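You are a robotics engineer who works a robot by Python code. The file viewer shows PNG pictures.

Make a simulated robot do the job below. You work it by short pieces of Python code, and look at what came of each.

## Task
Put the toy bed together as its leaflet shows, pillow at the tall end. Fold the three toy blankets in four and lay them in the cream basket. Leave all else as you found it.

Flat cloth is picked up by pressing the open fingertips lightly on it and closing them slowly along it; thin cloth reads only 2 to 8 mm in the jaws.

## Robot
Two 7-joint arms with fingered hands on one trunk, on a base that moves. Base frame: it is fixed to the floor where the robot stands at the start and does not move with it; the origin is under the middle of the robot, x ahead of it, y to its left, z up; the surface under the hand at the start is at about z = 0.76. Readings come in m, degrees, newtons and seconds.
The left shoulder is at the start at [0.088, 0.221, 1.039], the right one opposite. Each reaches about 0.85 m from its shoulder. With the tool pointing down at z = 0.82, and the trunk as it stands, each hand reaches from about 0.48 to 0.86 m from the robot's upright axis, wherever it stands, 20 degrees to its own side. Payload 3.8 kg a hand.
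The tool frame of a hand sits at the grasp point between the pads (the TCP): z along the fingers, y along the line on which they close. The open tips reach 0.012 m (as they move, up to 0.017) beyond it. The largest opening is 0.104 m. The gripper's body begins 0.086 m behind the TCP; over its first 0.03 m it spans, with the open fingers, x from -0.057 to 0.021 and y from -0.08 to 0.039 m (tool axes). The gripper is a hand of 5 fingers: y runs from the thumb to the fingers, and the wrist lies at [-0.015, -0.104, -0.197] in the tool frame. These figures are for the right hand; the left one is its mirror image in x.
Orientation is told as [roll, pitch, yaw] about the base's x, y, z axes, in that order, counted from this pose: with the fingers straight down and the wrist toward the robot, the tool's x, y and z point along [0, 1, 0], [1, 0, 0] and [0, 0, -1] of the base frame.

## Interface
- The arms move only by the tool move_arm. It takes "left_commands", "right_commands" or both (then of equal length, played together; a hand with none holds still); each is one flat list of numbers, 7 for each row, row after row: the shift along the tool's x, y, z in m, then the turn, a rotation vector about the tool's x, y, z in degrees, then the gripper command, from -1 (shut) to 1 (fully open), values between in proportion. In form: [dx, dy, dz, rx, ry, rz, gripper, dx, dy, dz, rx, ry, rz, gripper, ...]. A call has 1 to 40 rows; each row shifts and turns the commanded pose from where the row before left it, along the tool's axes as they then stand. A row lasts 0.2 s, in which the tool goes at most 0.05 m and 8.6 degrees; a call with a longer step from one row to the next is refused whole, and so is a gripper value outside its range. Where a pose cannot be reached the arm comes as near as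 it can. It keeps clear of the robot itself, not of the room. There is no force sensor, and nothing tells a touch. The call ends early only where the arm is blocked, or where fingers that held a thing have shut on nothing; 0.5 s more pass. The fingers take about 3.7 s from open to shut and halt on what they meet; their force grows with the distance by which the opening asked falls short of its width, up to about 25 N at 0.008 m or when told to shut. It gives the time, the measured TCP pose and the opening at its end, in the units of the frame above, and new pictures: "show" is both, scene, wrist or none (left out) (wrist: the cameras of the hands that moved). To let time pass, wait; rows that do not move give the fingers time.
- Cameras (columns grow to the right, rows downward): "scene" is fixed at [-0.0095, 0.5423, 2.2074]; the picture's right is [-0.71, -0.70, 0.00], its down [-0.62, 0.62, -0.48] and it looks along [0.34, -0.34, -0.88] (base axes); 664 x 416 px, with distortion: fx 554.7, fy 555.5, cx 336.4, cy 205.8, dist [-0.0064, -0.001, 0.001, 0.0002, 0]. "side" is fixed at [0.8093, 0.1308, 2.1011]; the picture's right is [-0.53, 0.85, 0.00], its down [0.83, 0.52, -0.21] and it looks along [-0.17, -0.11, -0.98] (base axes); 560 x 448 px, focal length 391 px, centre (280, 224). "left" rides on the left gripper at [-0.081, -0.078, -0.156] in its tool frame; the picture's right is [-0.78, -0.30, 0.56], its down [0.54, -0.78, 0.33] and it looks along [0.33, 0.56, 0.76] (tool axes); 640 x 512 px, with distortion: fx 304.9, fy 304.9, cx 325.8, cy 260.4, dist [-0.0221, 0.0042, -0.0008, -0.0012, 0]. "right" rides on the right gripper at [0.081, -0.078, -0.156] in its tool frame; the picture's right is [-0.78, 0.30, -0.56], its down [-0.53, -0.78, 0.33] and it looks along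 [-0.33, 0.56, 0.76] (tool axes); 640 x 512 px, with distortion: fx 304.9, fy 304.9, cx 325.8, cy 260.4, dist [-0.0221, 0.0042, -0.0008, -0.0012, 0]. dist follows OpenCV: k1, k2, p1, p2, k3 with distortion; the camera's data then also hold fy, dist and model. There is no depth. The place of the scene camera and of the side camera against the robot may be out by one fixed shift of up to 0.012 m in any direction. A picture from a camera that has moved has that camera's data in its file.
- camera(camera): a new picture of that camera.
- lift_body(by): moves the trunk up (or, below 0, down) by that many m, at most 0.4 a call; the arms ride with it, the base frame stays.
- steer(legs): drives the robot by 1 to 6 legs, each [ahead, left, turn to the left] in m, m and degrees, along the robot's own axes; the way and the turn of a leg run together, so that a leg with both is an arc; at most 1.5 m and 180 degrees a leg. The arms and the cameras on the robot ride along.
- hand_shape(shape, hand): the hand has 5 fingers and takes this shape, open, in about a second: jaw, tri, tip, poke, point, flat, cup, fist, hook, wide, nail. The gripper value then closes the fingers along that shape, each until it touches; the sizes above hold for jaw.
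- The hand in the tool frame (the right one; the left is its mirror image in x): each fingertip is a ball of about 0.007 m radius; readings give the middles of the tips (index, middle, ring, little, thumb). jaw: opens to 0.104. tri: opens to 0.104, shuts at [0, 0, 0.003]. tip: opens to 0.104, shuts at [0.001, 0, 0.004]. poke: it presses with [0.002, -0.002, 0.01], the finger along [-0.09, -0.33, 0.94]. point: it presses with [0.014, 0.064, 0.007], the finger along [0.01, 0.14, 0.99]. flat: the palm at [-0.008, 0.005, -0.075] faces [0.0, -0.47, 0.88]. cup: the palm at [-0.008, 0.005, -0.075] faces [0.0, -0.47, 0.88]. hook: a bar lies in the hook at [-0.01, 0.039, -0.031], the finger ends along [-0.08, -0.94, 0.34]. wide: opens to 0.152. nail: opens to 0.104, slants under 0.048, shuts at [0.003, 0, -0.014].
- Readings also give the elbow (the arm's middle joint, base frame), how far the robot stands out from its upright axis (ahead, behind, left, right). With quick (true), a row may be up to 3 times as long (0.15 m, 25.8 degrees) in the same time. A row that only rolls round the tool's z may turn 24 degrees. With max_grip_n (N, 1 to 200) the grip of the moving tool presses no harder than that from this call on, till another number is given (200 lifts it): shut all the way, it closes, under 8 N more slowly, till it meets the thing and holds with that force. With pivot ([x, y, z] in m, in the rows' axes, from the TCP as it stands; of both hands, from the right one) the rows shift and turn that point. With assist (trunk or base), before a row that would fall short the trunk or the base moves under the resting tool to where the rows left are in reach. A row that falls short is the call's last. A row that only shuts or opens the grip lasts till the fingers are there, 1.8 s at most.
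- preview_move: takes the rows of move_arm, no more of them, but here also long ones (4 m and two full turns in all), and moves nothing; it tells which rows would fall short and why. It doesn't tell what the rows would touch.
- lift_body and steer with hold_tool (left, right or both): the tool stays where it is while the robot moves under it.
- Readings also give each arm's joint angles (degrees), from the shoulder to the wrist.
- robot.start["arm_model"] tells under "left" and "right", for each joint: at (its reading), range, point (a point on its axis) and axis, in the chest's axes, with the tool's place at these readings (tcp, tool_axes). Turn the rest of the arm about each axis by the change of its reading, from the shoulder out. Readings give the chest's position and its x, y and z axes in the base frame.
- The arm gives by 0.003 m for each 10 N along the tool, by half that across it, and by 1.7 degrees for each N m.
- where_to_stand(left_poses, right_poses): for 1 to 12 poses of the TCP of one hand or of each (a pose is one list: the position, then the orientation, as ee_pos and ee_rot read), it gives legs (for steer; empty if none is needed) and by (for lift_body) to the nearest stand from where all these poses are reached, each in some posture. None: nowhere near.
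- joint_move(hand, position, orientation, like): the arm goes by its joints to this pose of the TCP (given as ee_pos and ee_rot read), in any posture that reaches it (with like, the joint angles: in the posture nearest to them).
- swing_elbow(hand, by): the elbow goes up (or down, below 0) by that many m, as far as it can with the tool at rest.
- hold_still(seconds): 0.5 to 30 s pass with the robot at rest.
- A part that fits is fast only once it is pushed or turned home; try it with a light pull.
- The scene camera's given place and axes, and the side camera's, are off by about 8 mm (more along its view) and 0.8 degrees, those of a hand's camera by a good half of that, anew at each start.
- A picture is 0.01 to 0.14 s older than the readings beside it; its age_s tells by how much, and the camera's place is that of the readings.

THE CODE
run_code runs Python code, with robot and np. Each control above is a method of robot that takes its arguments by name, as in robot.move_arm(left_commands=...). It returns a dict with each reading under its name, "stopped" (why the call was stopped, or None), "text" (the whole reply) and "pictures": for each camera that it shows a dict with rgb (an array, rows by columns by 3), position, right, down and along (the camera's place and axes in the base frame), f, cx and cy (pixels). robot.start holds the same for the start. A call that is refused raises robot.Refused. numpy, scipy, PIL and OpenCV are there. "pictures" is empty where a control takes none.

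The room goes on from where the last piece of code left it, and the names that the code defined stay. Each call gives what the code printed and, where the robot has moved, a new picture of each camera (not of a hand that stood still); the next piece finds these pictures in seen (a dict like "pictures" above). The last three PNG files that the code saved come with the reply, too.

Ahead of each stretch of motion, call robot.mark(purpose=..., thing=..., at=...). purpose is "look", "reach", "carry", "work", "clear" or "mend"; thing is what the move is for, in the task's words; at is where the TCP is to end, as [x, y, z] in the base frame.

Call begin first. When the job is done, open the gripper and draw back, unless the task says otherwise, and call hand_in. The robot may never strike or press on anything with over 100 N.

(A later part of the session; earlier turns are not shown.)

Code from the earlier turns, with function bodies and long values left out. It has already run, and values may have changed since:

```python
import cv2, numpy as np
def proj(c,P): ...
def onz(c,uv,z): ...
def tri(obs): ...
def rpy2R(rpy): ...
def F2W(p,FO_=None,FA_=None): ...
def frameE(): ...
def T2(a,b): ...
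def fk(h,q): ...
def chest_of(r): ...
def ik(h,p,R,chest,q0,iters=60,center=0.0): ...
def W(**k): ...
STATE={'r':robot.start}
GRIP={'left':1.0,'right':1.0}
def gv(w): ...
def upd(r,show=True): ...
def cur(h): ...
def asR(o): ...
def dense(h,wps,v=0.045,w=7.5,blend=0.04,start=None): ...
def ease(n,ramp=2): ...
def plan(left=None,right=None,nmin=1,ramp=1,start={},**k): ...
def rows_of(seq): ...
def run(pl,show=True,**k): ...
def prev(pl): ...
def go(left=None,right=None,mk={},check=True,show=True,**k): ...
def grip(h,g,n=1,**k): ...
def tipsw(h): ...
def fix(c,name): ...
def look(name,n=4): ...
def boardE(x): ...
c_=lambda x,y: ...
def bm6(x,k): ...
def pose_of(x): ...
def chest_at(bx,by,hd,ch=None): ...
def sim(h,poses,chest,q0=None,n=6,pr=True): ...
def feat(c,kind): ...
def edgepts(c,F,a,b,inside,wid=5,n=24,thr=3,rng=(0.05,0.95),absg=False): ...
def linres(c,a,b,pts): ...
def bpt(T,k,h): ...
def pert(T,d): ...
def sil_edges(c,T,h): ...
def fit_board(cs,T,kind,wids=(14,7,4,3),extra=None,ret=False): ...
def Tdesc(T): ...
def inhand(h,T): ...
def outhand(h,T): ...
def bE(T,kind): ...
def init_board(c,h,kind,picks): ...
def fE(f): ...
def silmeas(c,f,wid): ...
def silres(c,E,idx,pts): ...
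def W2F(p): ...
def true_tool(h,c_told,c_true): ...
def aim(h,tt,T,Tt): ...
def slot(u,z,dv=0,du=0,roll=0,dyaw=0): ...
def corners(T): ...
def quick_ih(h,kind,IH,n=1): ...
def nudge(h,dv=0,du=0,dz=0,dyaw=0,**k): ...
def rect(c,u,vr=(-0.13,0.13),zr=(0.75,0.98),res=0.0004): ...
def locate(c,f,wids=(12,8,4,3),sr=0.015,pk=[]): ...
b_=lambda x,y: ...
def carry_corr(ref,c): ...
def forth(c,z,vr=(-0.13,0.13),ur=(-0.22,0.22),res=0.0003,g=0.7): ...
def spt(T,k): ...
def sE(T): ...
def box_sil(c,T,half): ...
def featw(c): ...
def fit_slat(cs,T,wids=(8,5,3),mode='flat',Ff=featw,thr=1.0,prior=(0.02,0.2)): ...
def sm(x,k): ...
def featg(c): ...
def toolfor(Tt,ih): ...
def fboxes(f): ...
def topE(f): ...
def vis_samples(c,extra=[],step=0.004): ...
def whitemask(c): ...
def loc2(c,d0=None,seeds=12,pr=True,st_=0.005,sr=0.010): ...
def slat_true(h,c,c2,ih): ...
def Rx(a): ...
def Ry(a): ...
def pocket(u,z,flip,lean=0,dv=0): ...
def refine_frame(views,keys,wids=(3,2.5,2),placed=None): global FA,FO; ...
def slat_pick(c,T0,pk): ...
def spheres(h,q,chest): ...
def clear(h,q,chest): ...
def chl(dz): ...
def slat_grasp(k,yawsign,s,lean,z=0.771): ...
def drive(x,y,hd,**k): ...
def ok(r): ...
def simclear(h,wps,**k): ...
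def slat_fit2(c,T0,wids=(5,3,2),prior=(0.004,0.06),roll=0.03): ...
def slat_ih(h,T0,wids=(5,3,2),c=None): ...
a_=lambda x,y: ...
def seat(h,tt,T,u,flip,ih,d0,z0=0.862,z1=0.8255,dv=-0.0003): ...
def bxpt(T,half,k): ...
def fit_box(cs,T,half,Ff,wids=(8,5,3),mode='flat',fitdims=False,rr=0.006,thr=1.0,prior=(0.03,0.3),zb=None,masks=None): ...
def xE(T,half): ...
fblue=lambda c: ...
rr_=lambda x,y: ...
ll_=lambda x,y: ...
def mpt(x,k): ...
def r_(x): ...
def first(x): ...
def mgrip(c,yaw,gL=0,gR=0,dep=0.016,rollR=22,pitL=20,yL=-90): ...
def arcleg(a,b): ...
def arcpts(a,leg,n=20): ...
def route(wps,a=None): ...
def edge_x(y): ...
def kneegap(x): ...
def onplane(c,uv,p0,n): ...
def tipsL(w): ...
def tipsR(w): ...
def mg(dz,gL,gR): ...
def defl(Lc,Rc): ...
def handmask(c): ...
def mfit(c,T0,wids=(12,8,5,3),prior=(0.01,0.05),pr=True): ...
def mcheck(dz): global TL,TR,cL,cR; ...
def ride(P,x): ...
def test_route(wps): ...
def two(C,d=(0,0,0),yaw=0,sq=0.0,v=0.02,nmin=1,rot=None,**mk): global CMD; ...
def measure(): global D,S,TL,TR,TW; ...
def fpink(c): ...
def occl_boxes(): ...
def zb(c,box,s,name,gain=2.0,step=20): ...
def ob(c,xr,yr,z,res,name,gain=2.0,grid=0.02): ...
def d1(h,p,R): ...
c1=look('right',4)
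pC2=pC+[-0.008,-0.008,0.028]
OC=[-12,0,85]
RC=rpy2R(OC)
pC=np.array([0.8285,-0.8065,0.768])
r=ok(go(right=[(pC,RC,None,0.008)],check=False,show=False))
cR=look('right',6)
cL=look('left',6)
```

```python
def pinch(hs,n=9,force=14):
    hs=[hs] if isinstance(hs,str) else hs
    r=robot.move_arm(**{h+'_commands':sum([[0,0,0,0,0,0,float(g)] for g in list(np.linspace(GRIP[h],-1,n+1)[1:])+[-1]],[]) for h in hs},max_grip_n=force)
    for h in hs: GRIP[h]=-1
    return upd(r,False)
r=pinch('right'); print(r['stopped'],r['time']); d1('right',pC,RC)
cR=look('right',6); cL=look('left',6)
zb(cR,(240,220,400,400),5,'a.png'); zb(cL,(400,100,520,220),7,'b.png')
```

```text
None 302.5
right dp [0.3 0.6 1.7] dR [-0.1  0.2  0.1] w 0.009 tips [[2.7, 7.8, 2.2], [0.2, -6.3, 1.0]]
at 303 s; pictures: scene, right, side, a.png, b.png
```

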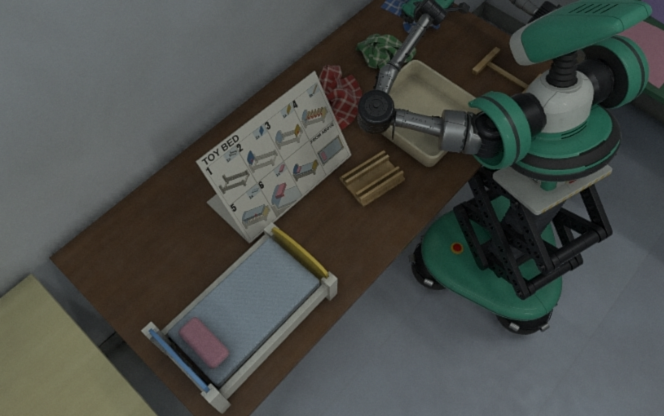

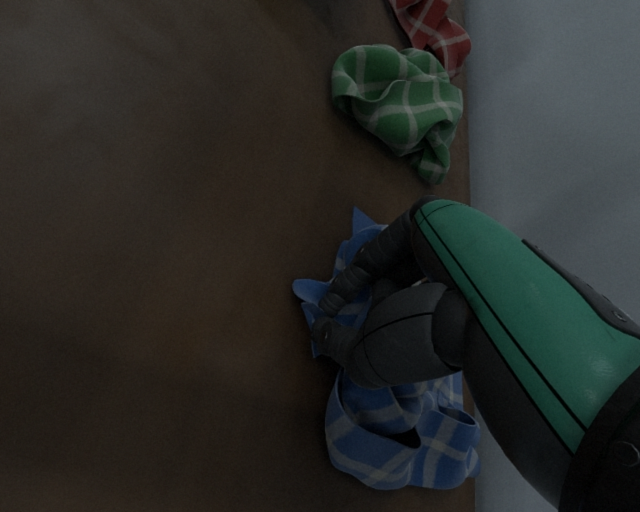

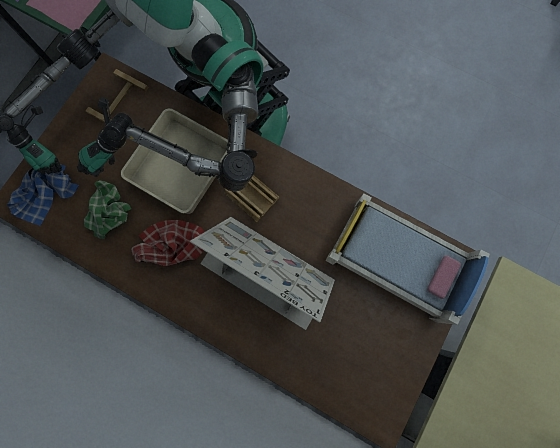

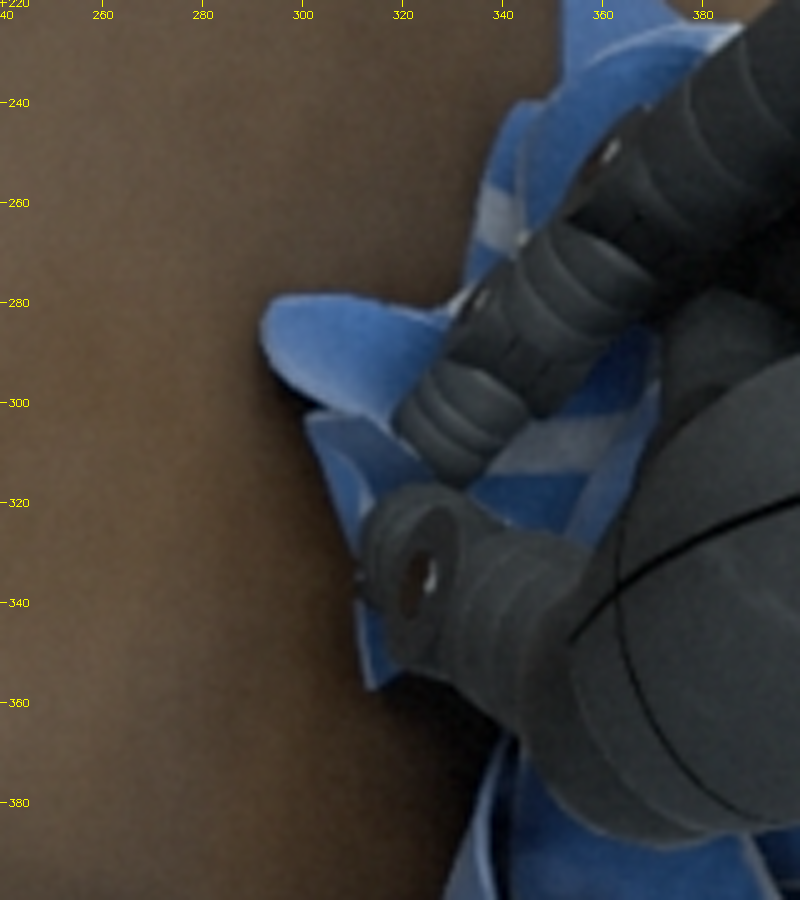

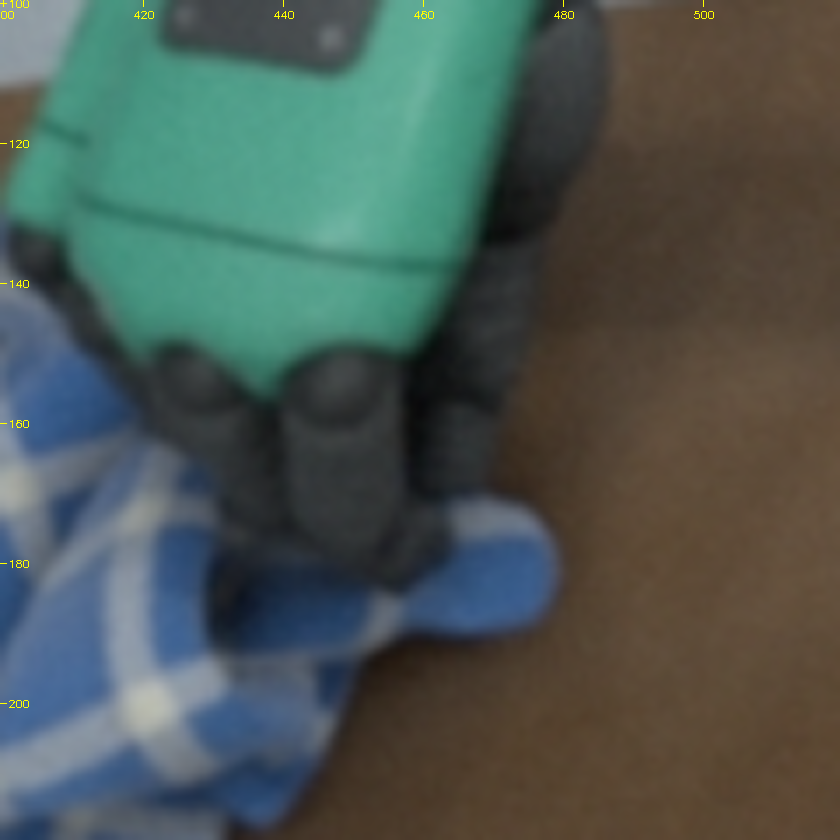

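```python
robot.mark(purpose='work',thing='blue blanket',at=[0.82,-0.815,0.80])
pC2=pC+[-0.006,-0.008,0.032]
r=go(right=[(pC2,RC,None,0.008)],start={'right':(pC,RC)},check=False,show=False); print(r['stopped']); d1('right',pC2,RC)
cR=look('right',6); cL=look('left',6)
zb(cR,(240,220,400,400),5,'b.png'); zb(cL,(380,80,540,240),5.5,'c.png')
```

```text
None
right dp [ 0.6  0.6 -0.1] dR [-0.1  0.3 -0. ] w 0.0065 tips [[3.5, 5.8, 3.5], [-1.4, -6.5, 0.4]]
at 305 s; pictures: scene, right, side, b.png, c.png
```

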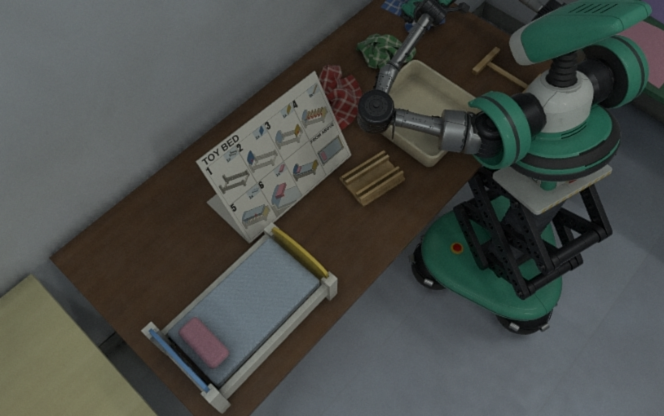

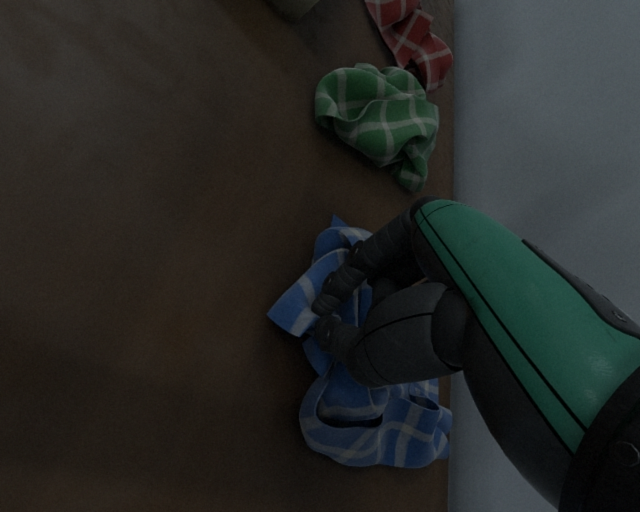

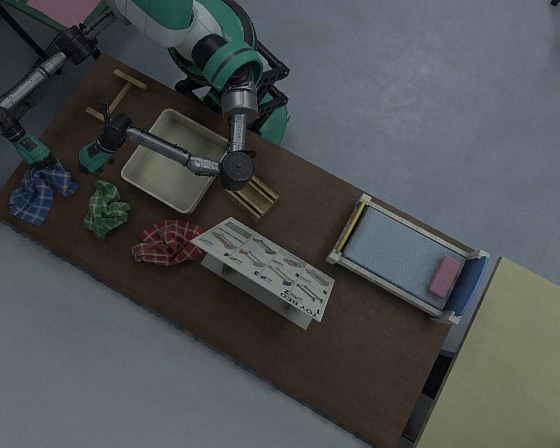

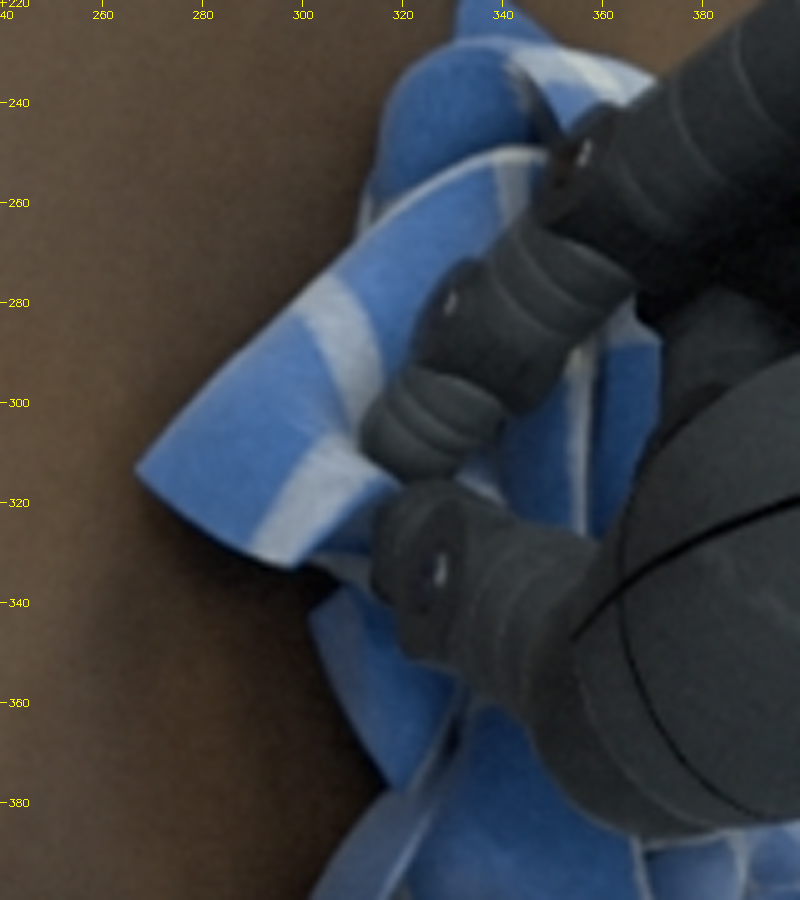

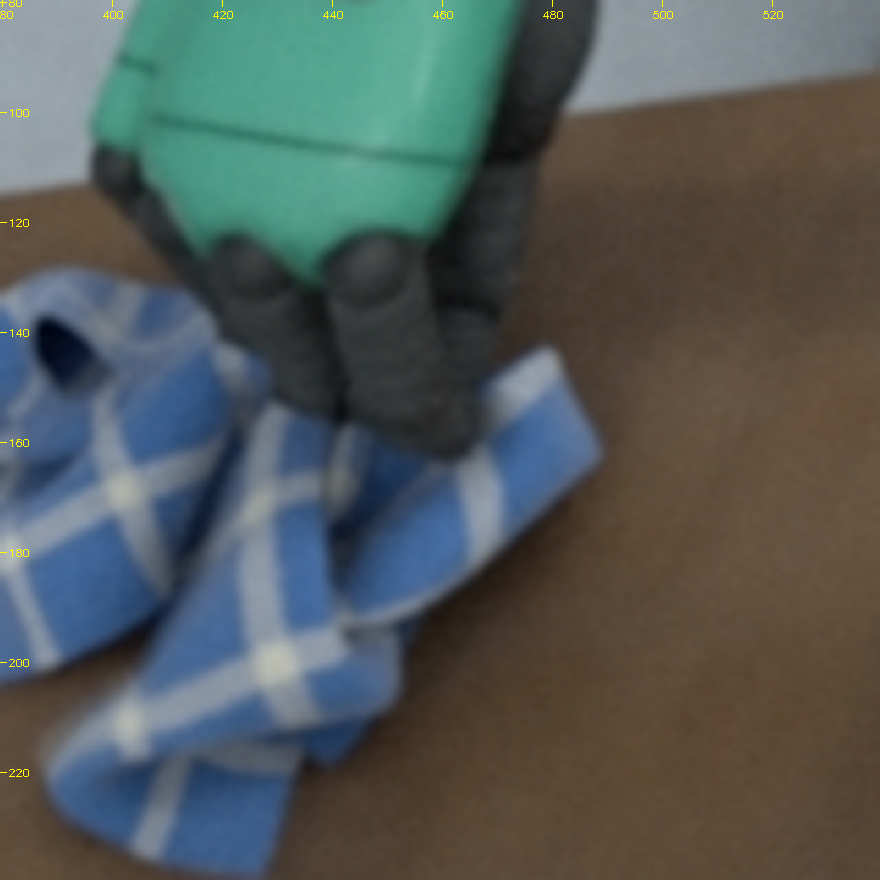

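```python
D=look('side',8)
ob(cL,(0.76,1.0),(-0.9,-0.66),0.772,0.00025,'a.png'); ob(D,(0.76,1.0),(-0.9,-0.66),0.770,0.00025,'b.png',1.6); zb(cR,(290,190,390,290),8,'c.png')
print(onz(cL,(427.5,239),0.775),onz(cR,(332,214),0.775),tri([(cL,(427.5,239)),(cR,(332,214))]))
```

```text
[ 0.82376781 -0.70387602  0.775     ] [ 0.82483615 -0.71629606  0.775     ] (array([ 0.83051392, -0.70752017,  0.7659476 ]), [[-0.5, -0.3], [-0.8, -0.3]])
at 309 s; pictures: a.png, b.png, c.png
```

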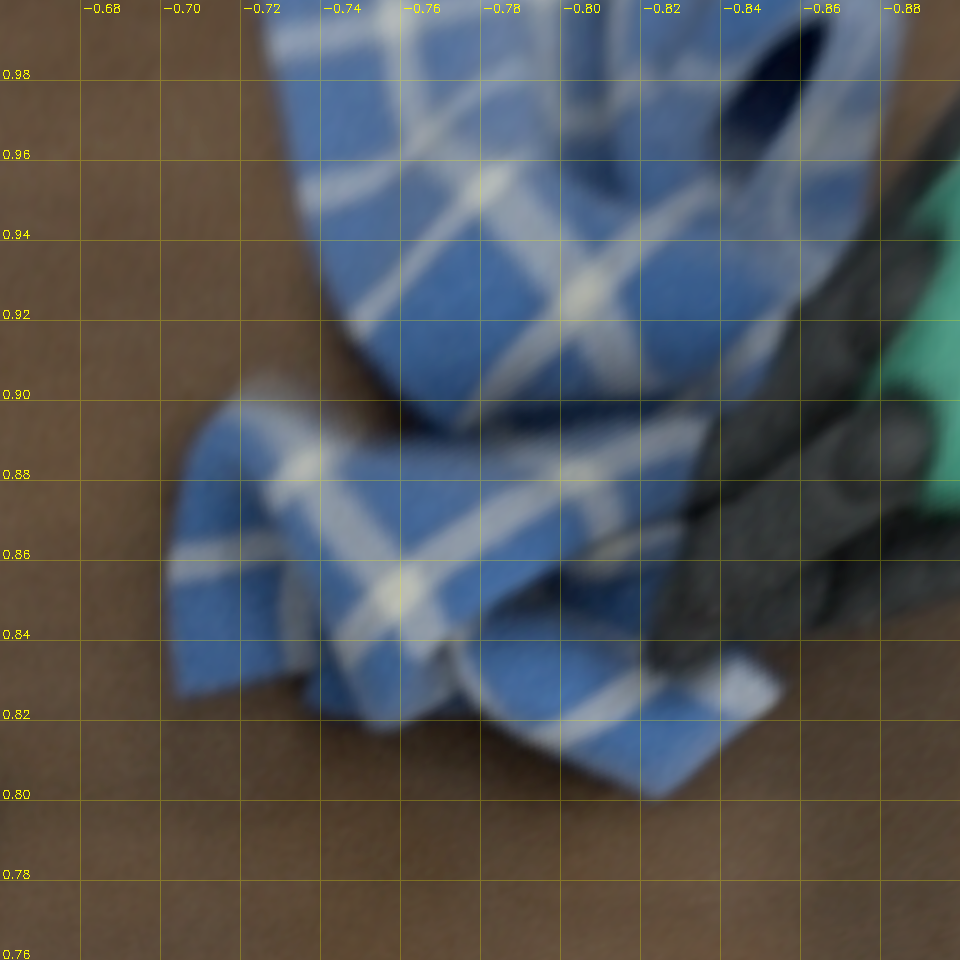

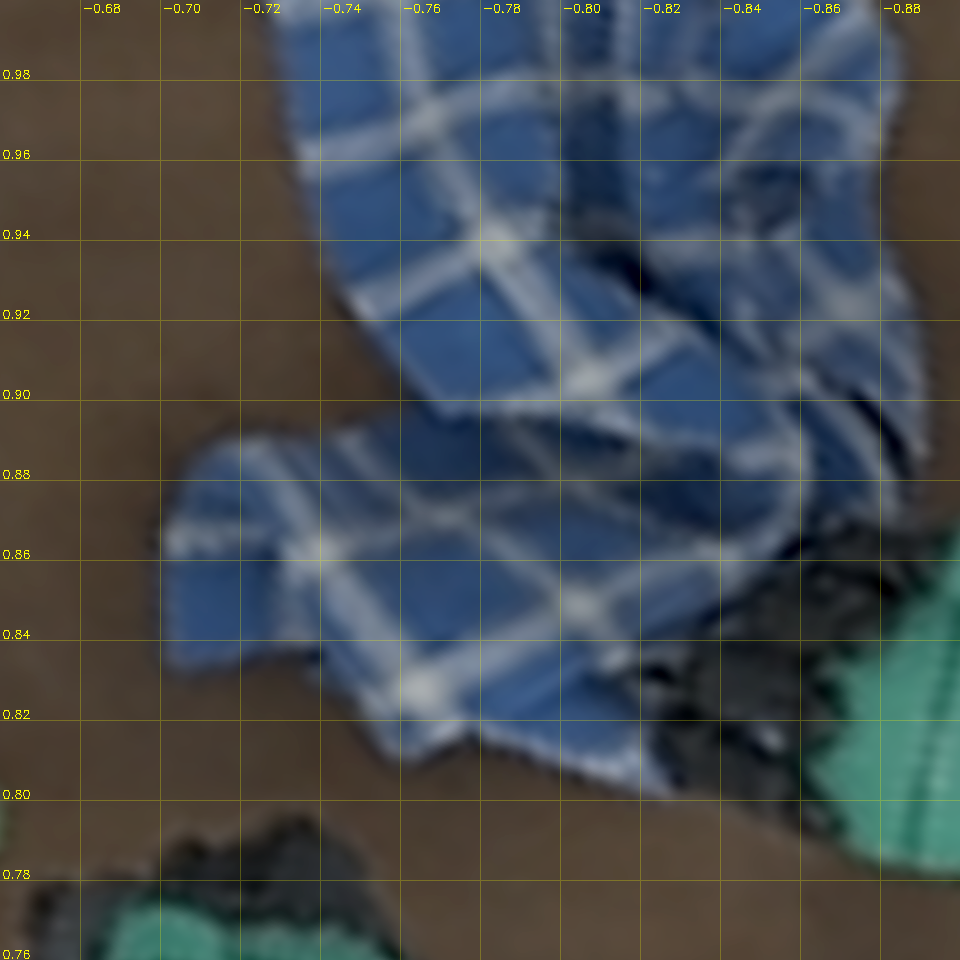

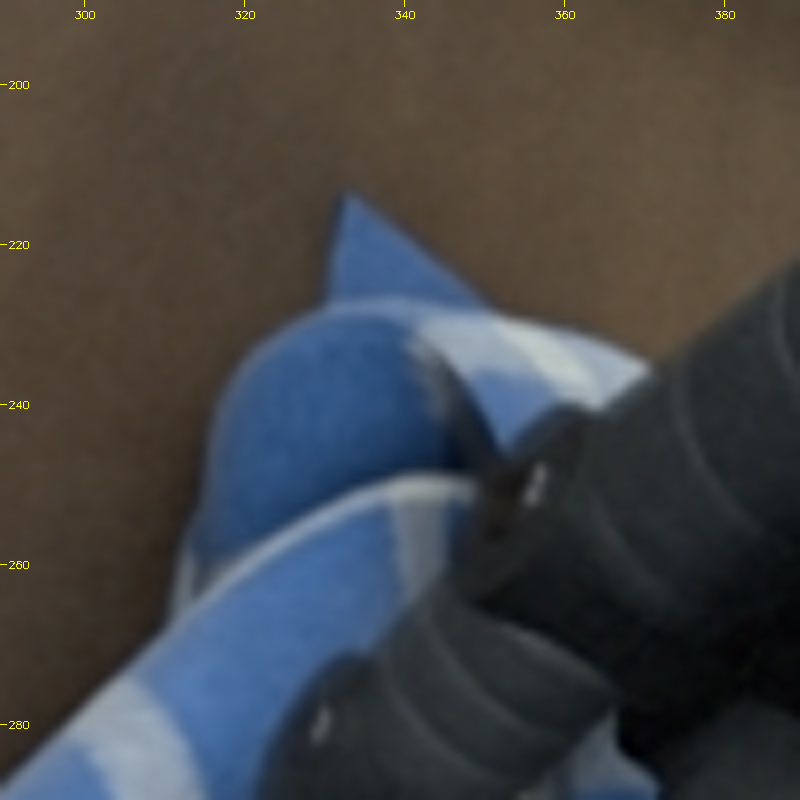

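```python
robot.mark(purpose='work',thing='blue blanket',at=[0.76,-0.79,1.10])
wr=[([0.815,-0.805,0.90],[-10,-5,75],None,0.025),([0.77,-0.79,1.10],[0,-20,50],None,0.035)]
r=go(right=wr,w=5); print(r['right_fingertips'])
cR=look('right',6); cL=look('left',6); D=look('side',6); S=look('scene',6)
```

```text
11 rows: ['every row is in reach']
t 311.8 stopped: None base [0.1763, -0.529, -14.9] chest [0.2213, -0.5428, 1.0519]
  left [0.7432, -0.5749, 0.9577] [0.4, -7.8, -35.0] w 0.0457 q [106.2, 52.8, -73.5, 117.3, 66.2, -72.9, 46.0] elb [0.563, -0.182, 1.051]
  right [0.7686, -0.7897, 1.0994] [-0.1, -19.9, 50.0] w 0.005 q [97.1, 26.1, -31.6, 70.8, 87.7, -86.6, -26.3] elb [0.4327, -0.9462, 1.0259]
   ["right joints allow a turn about the tool's z of: [160.0, -40.0]"]
[[0.0022, 0.0015, 0.0005], [-0.0083, -0.002, -0.0592], [-0.0245, -0.0051, -0.0664], [-0.0374, -0.0058, -0.0693], [-0.0075, -0.0029, -0.0002]]
at 313 s; pictures: scene, right, side
```

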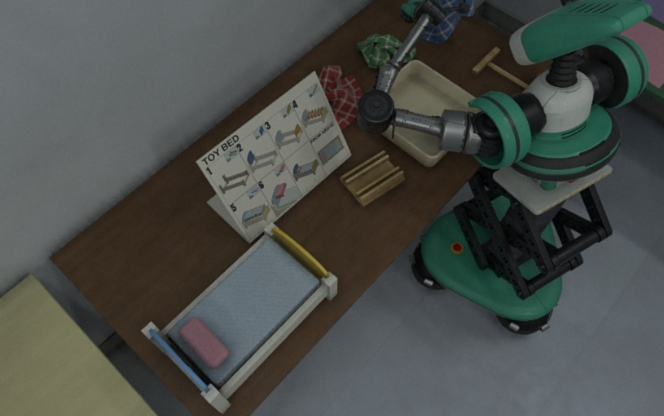

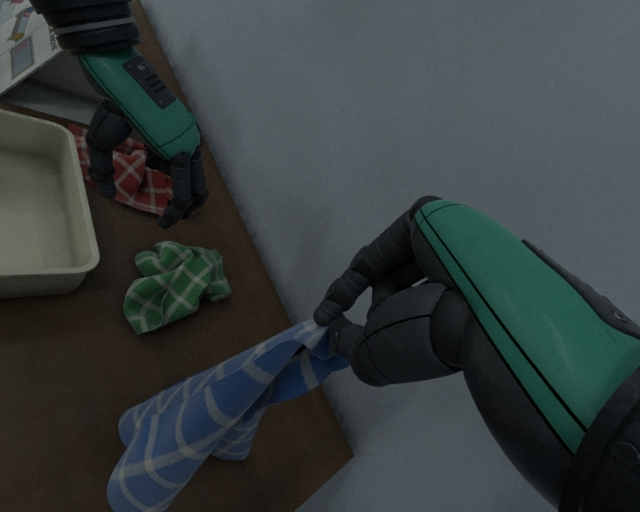

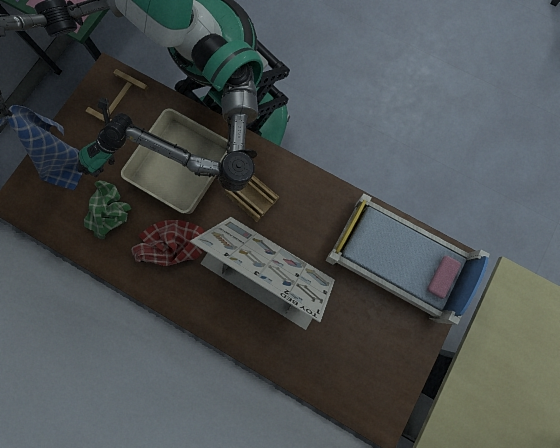

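```python
zb(cL,(0,0,640,512),1.6,'a.png',2.0,40); zb(cR,(90,290,400,512),3.5,'b.png'); zb(D,(0,90,110,200),8,'c.png',1.6,10)
```

```text
at 313 s; pictures: a.png, b.png, c.png
```

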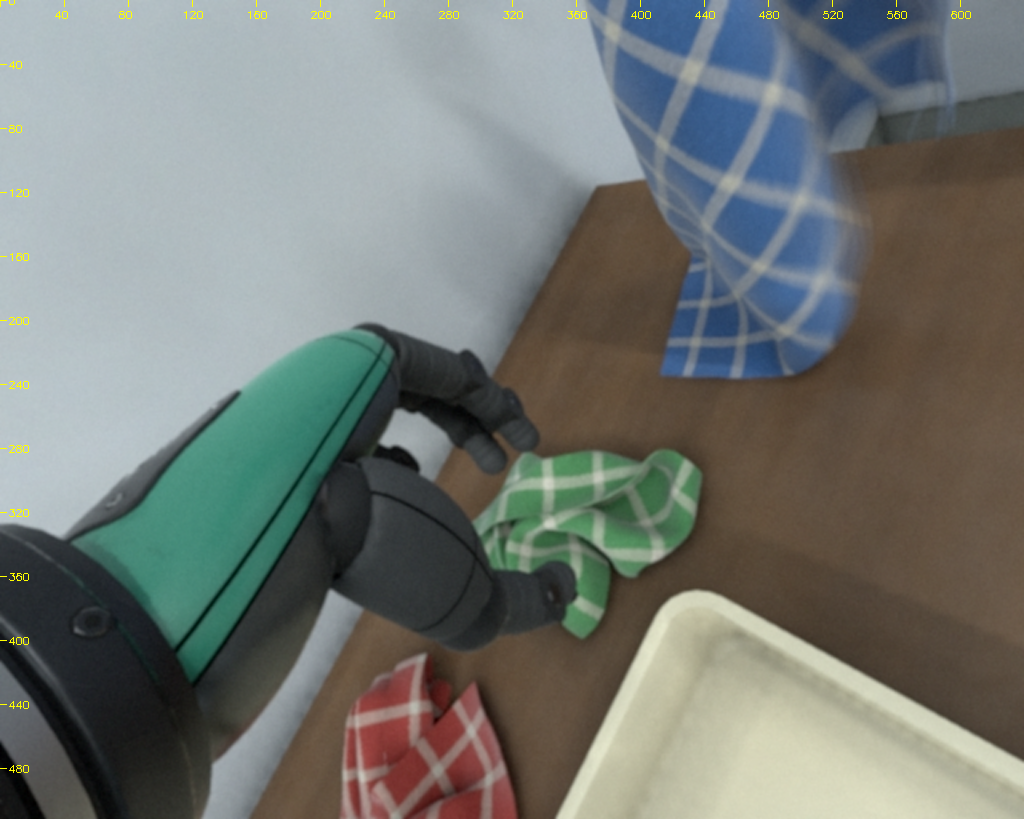

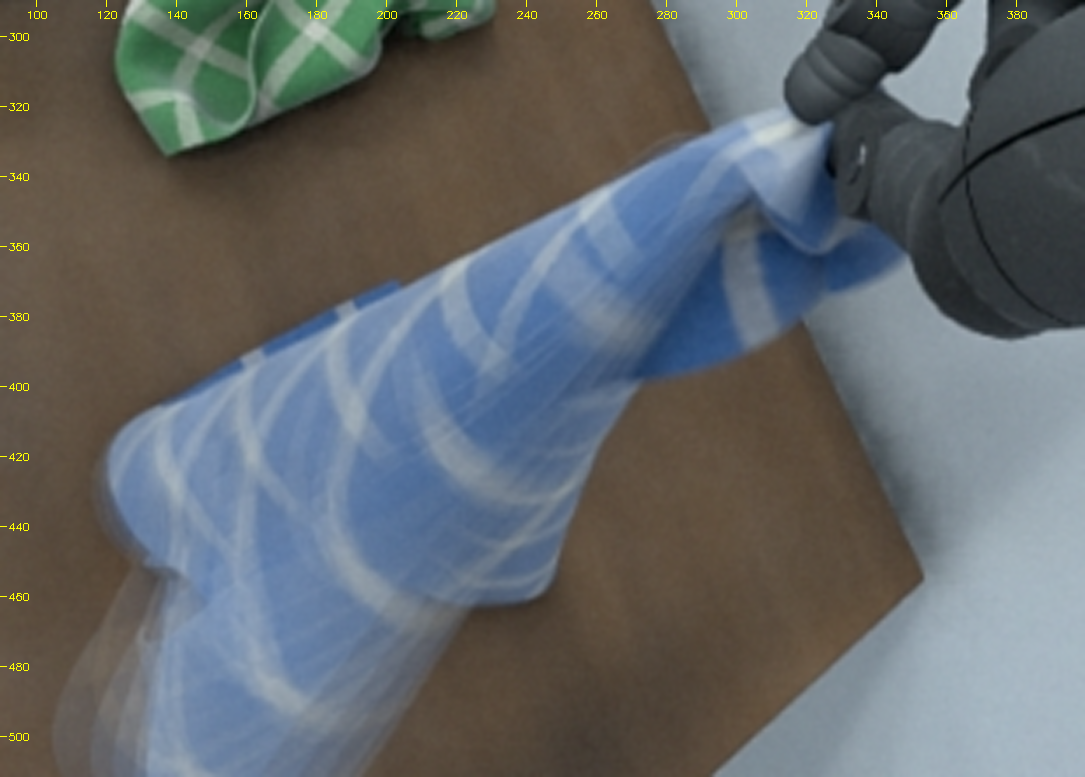

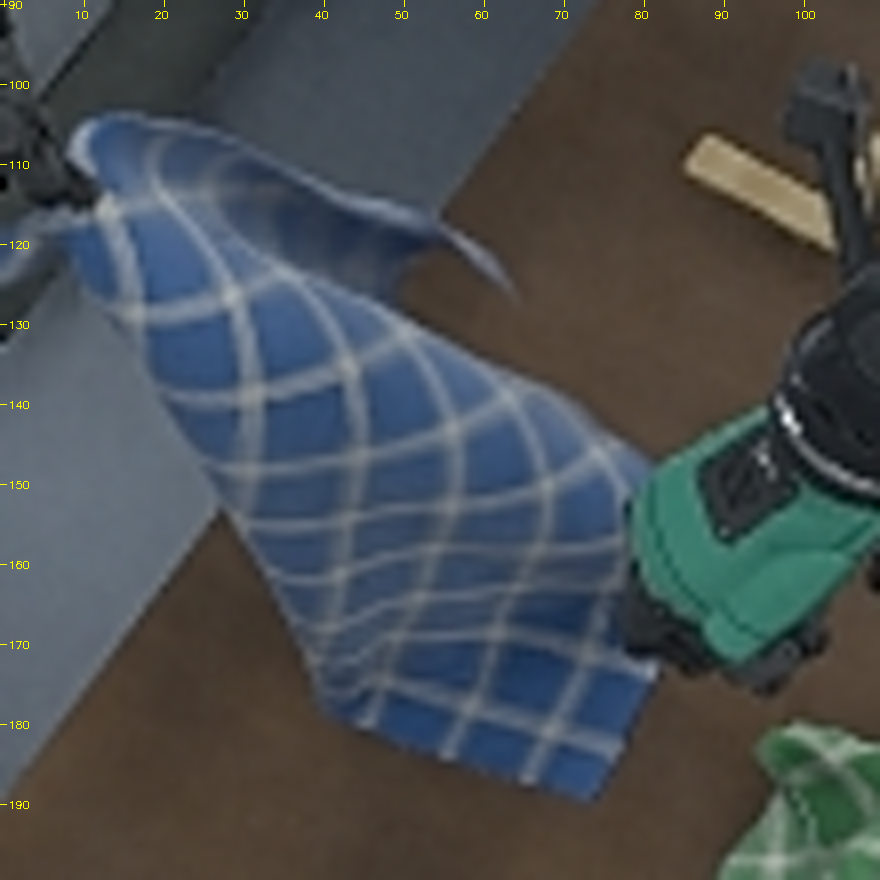

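```python
a=look('right',1); cR=look('right',4); cL=look('left',4); D=look('side',6); S=look('scene',4)
print(np.abs(a['rgb'].astype(float)-cR['rgb']).mean())
zb(cL,(320,0,640,256),3.2,'a.png',2.0,20); zb(cR,(90,290,400,512),3.5,'b.png'); zb(D,(0,90,110,200),8,'c.png',1.6,10)
```

```text
2.107770538330078
at 318 s; pictures: a.png, b.png, c.png
```

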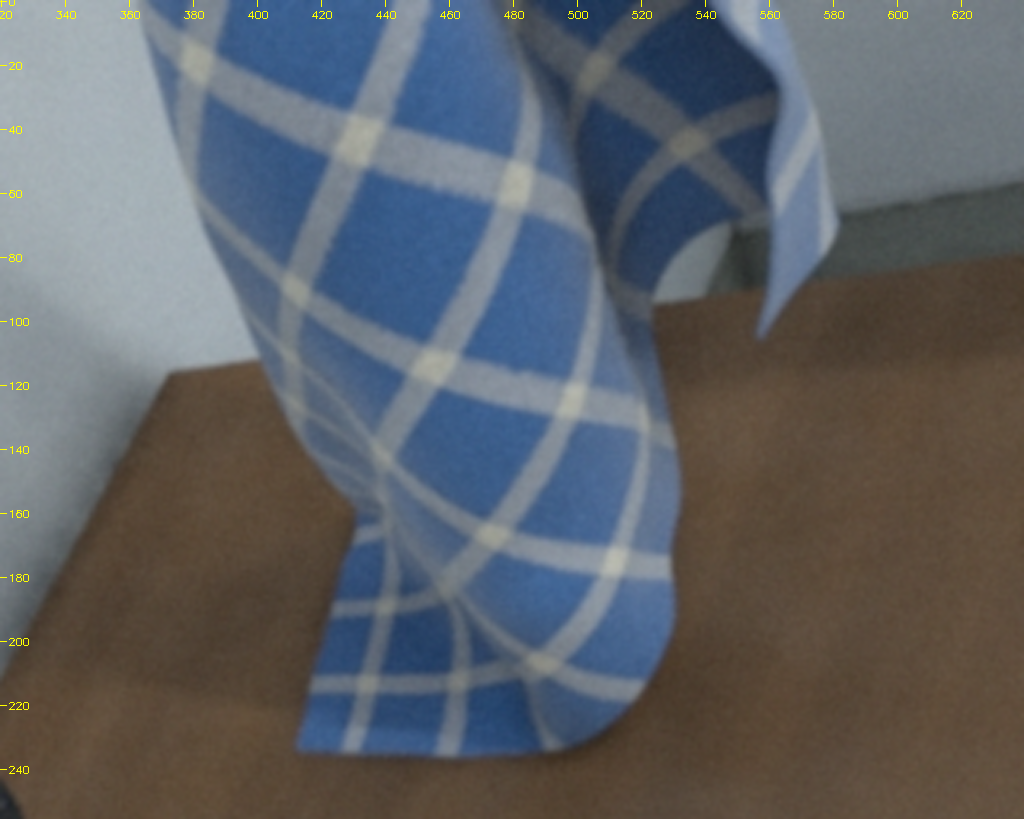

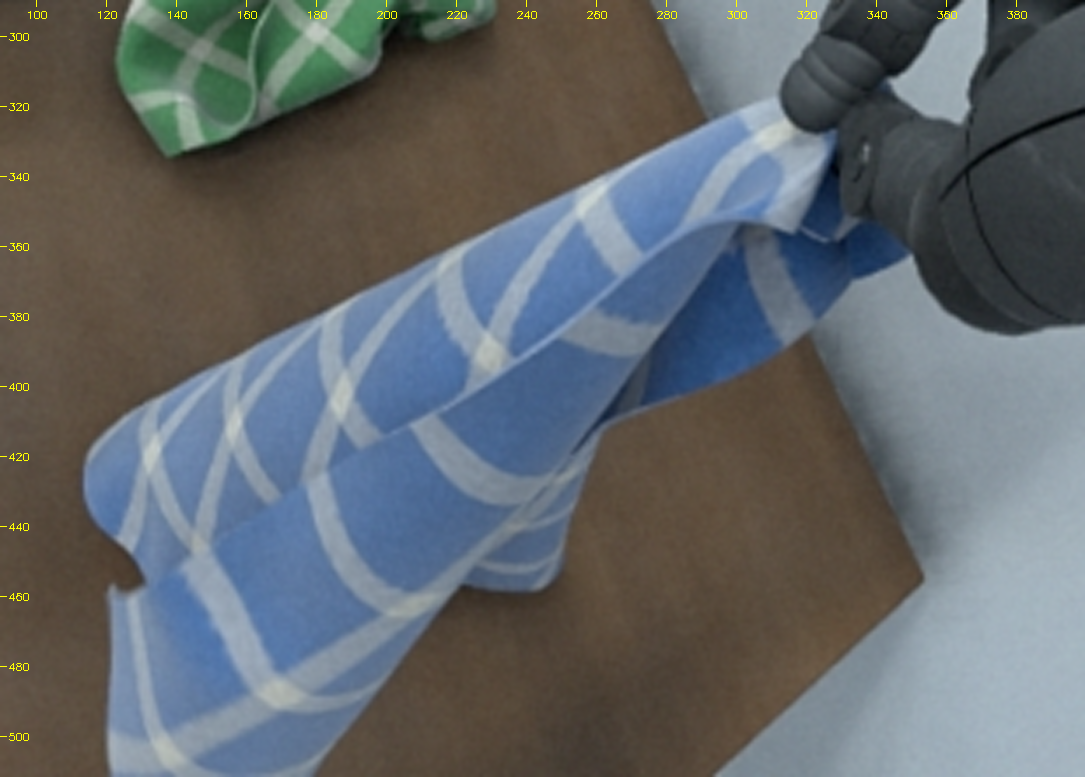

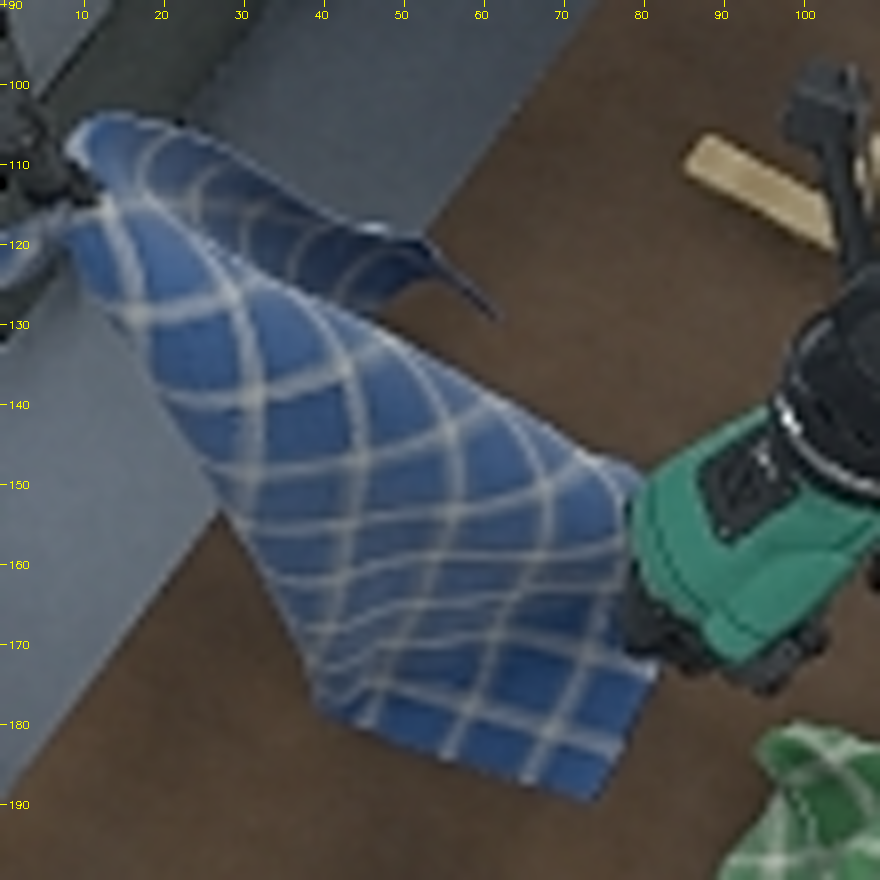

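```python
PB,e=tri([(cL,(556.5,106)),(D,(62.2,129.6))]); print('B',PB,e)
print('in right cam',proj(cR,PB[None]),'scene',proj(S,PB[None]))
PA=onz(cL,(412,234),0.763); print('A',PA,tri([(cL,(412,234)),(D,(73.7,189.7))]))
print([onz(cL,u,0.763).round(4) for u in[(429,235),(459,236),(492,235),(416.5,213),(423,190),(429.5,168)]])
# epipolar checks for points on the flap's edges
def epi(c1,uv,c2,zs): return [proj(c2,onz(c1,uv,z)[None])[0].round(1).tolist() for z in zs]
zs=np.arange(0.84,0.93,0.015)
for uv in[(562,62),(580,72),(563,32),(574,38)]: print(uv,'side',epi(cL,uv,D,zs),'\n    right',epi(cL,uv,cR,zs))
zb(S,(400,0,500,60),9,'a.png',1.6,10); zb(D,(30,105,75,140),20,'c.png',1.6,5)
```

```text
B [ 0.70926958 -0.80002095  0.88092689] [[0.3, -0.5], [0.1, 0.1]]
in right cam [[122.04721358 464.66995057]] scene [[466.05650565  14.80889373]]
A [ 0.85697664 -0.70963299  0.763     ] (array([ 0.85817735, -0.71036896,  0.76147397]), [[-0.0, -0.1], [0.0, 0.0]])
[array([ 0.8325, -0.7143,  0.763 ]), array([ 0.7943, -0.7228,  0.763 ]), array([ 0.7588, -0.7334,  0.763 ]), array([ 0.8676, -0.7416,  0.763 ]), array([ 0.8774, -0.779 ,  0.763 ]), array([ 0.8868, -0.8167,  0.763 ])]
(562, 62) side [[40.8, 128.6], [43.7, 127.6], [46.7, 126.5], [49.8, 125.5], [52.9, 124.4], [56.1, 123.3], [59.4, 122.2]] 
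    right [[174.3, 573.5], [166.1, 554.2], [157.5, 533.9], [148.4, 512.3], [138.8, 489.5], [128.7, 465.3], [118.0, 439.6]]
(580, 72) side [[48.3, 126.4], [50.9, 125.5], [53.5, 124.6], [56.2, 123.6], [59.0, 122.6], [61.8, 121.7], [64.7, 120.6]] 
    right [[144.6, 567.9], [137.2, 548.2], [129.4, 527.3], [121.2, 505.3], [112.5, 482.1], [103.5, 457.6], [93.9, 431.5]]
(563, 32) side [[28.5, 125.6], [32.0, 124.7], [35.5, 123.8], [39.2, 122.9], [42.9, 122.0], [46.8, 121.0], [50.7, 120.1]] 
    right [[203.9, 621.2], [194.6, 600.0], [184.8, 577.7], [174.5, 554.1], [163.6, 529.1], [152.0, 502.6], [139.8, 474.5]]
(574, 38) side [[33.8, 124.2], [37.0, 123.4], [40.4, 122.6], [43.8, 121.8], [47.2, 120.9], [50.8, 120.0], [54.4, 119.1]] 
    right [[184.0, 617.1], [175.2, 595.5], [165.9, 572.8], [156.2, 548.9], [145.9, 523.7], [135.0, 497.0], [123.5, 468.7]]
at 318 s; pictures: a.png, c.png
```

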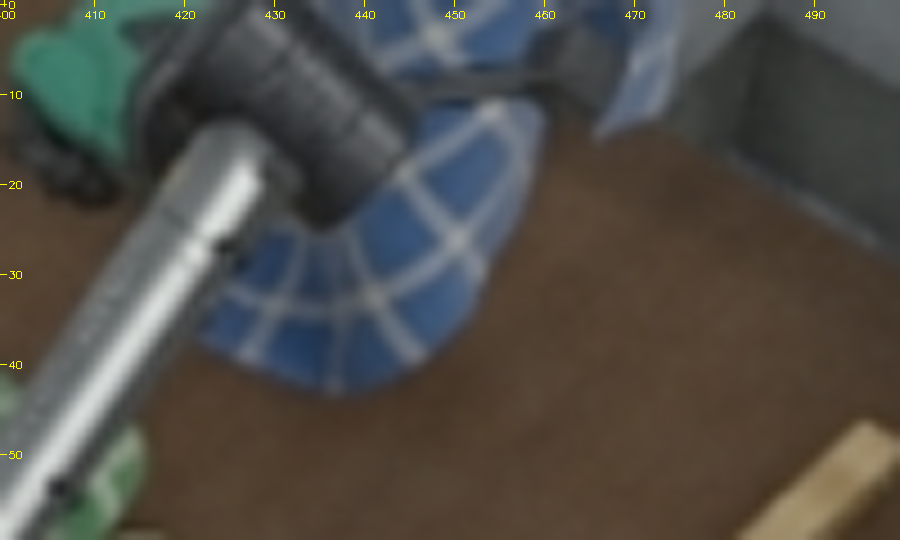

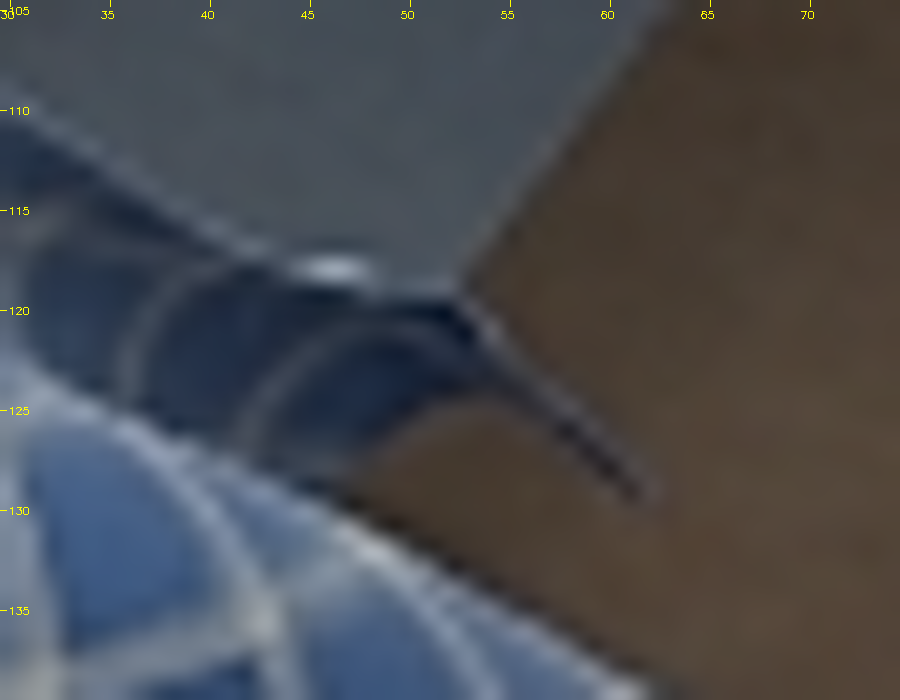

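```python
def unit(v): v=np.array(v,float); return v/np.linalg.norm(v)
P1,e1=tri([(cL,(580,72)),(cR,(121.5,504))]); P2,e2=tri([(cL,(562,61)),(cR,(128,461))]); P3,e3=tri([(cL,(574,38)),(cR,(137,503))]); PB2,e4=tri([(cL,(556.5,106)),(cR,(121,457.5))])
print(P1,e1,P2,e2,P3,e3,PB2,e4)
u1=unit(P1-PB2); u2=unit(P2-PB2); nrm=unit(np.cross(u1,u2)); print(u1,u2,nrm,np.degrees(np.arccos(u1@u2)))
for uv in[(498,125),(512,175),(481,57),(432,44),(455,114)]: print(uv,'side',epi(cL,uv,D,np.arange(0.82,0.99,0.03)),'\n    right',epi(cL,uv,cR,np.arange(0.82,0.99,0.03)),'\n   ',[onz(cL,uv,z)[:2].round(3).tolist() for z in np.arange(0.82,0.99,0.03)])
```

```text
[ 0.70320891 -0.82741931  0.88564388] [[-0.4, 0.0], [-0.3, 0.2]] [ 0.70427956 -0.80274468  0.91807069] [[-0.4, 0.0], [-0.3, 0.2]] [ 0.70700779 -0.83188253  0.91179115] [[0.2, -0.0], [0.2, -0.1]] [ 0.70781423 -0.79496424  0.88551851] [[-0.8, 0.0], [-0.7, 0.4]]
[-0.14048988 -0.99007473  0.00382474] [-0.10502588 -0.23118084  0.9672254 ] [-0.98742184  0.13982835 -0.07379791] 75.67979194698584
(498, 125) side [[49.3, 148.9], [54.0, 145.2], [58.9, 141.4], [64.1, 137.4], [69.4, 133.2], [75.1, 128.8]] 
    right [[194.5, 481.1], [180.9, 455.8], [165.4, 426.9], [147.7, 393.8], [127.4, 355.5], [103.9, 310.8]] 
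    [[0.785, -0.839], [0.767, -0.811], [0.748, -0.784], [0.73, -0.756], [0.711, -0.728], [0.693, -0.7]]
(512, 175) side [[71.0, 148.7], [73.8, 145.1], [76.7, 141.3], [79.8, 137.3], [83.0, 133.1], [86.3, 128.7]] 
    right [[140.7, 436.5], [129.6, 412.9], [117.2, 386.1], [103.0, 355.5], [86.9, 320.2], [68.3, 279.3]] 
    [[0.744, -0.775], [0.73, -0.754], [0.716, -0.734], [0.702, -0.713], [0.688, -0.692], [0.674, -0.671]]
(481, 57) side [[10.5, 148.4], [18.6, 144.8], [27.1, 141.0], [36.0, 137.0], [45.2, 132.9], [55.0, 128.6]] 
    right [[284.9, 558.4], [267.1, 530.3], [246.9, 498.2], [223.7, 461.0], [196.7, 417.7], [165.1, 366.6]] 
    [[0.856, -0.955], [0.83, -0.915], [0.804, -0.874], [0.778, -0.834], [0.752, -0.794], [0.726, -0.754]]
(432, 44) side [[-20.9, 164.3], [-10.0, 159.2], [1.5, 154.0], [13.4, 148.4], [25.9, 142.7], [38.9, 136.7]] 
    right [[359.9, 548.7], [341.5, 525.0], [320.3, 497.6], [295.3, 465.2], [265.6, 426.6], [229.8, 379.8]] 
    [[0.959, -1.008], [0.922, -0.962], [0.885, -0.916], [0.848, -0.87], [0.811, -0.824], [0.774, -0.779]]
(455, 114) side [[33.3, 160.1], [39.4, 155.4], [45.8, 150.6], [52.5, 145.5], [59.5, 140.1], [66.9, 134.6]] 
    right [[249.2, 472.1], [234.4, 449.8], [217.4, 424.1], [197.7, 394.1], [174.6, 358.9], [147.4, 317.0]] 
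    [[0.847, -0.86], [0.822, -0.83], [0.797, -0.8], [0.772, -0.77], [0.747, -0.74], [0.722, -0.71]]
at 318 s; pictures: none, as the robot has not moved
```

```python
OL=[-80,0,15]; RLb=rpy2R(OL)
gB=PB2+0.019*u1+0.02*u2-0.003*RLb[:,2]; pre=gB-np.array([0.0,-0.055,-0.004])
print(gB,pre)
wl=[([0.70,-0.68,0.93],[-55,-3,0],gv(0.036)),(pre,RLb,None,0.03)]
o=sim('left',[(w[0],w[1]) for w in wl]+[(gB,RLb)],chest_of(STATE['r']))
for x in o:
    A,ra=spheres('left',x[0],chest_of(STATE['r'])); m=A[:,1]+ra>-0.59; print('lowest over basket',(A[m,2]-ra[m]).min().round(3))
prev(plan(left=wl+[(gB,RLb,None)]))
```

```text
[ 0.70227974 -0.81554552  0.90545663] [ 0.70227974 -0.76054552  0.90945663]
left [ 0.7  -0.68  0.93] [-55.  -3.   0.] q [ 79.  50. -66. 128.  31. -56. 117.] err 0.0 0.0 elb [ 0.55 -0.19  0.96] wr [ 0.59 -0.51  1.03]
left [ 0.702 -0.761  0.909] [-80.   0.  15.] q [ 40.  17. -48. 119. -17. -53. 127.] err 0.0 0.0 elb [ 0.46 -0.31  0.79] wr [ 0.55 -0.6   0.93]
left [ 0.702 -0.816  0.905] [-80.   0.  15.] q [ 36.   1. -45. 109. -23. -49. 117.] err 0.0 0.0 elb [ 0.43 -0.39  0.77] wr [ 0.55 -0.65  0.92]
lowest over basket 0.881
lowest over basket 0.722
lowest over basket 0.713
15 rows: ['every row is in reach']
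at 319 s; pictures: scene, side
```

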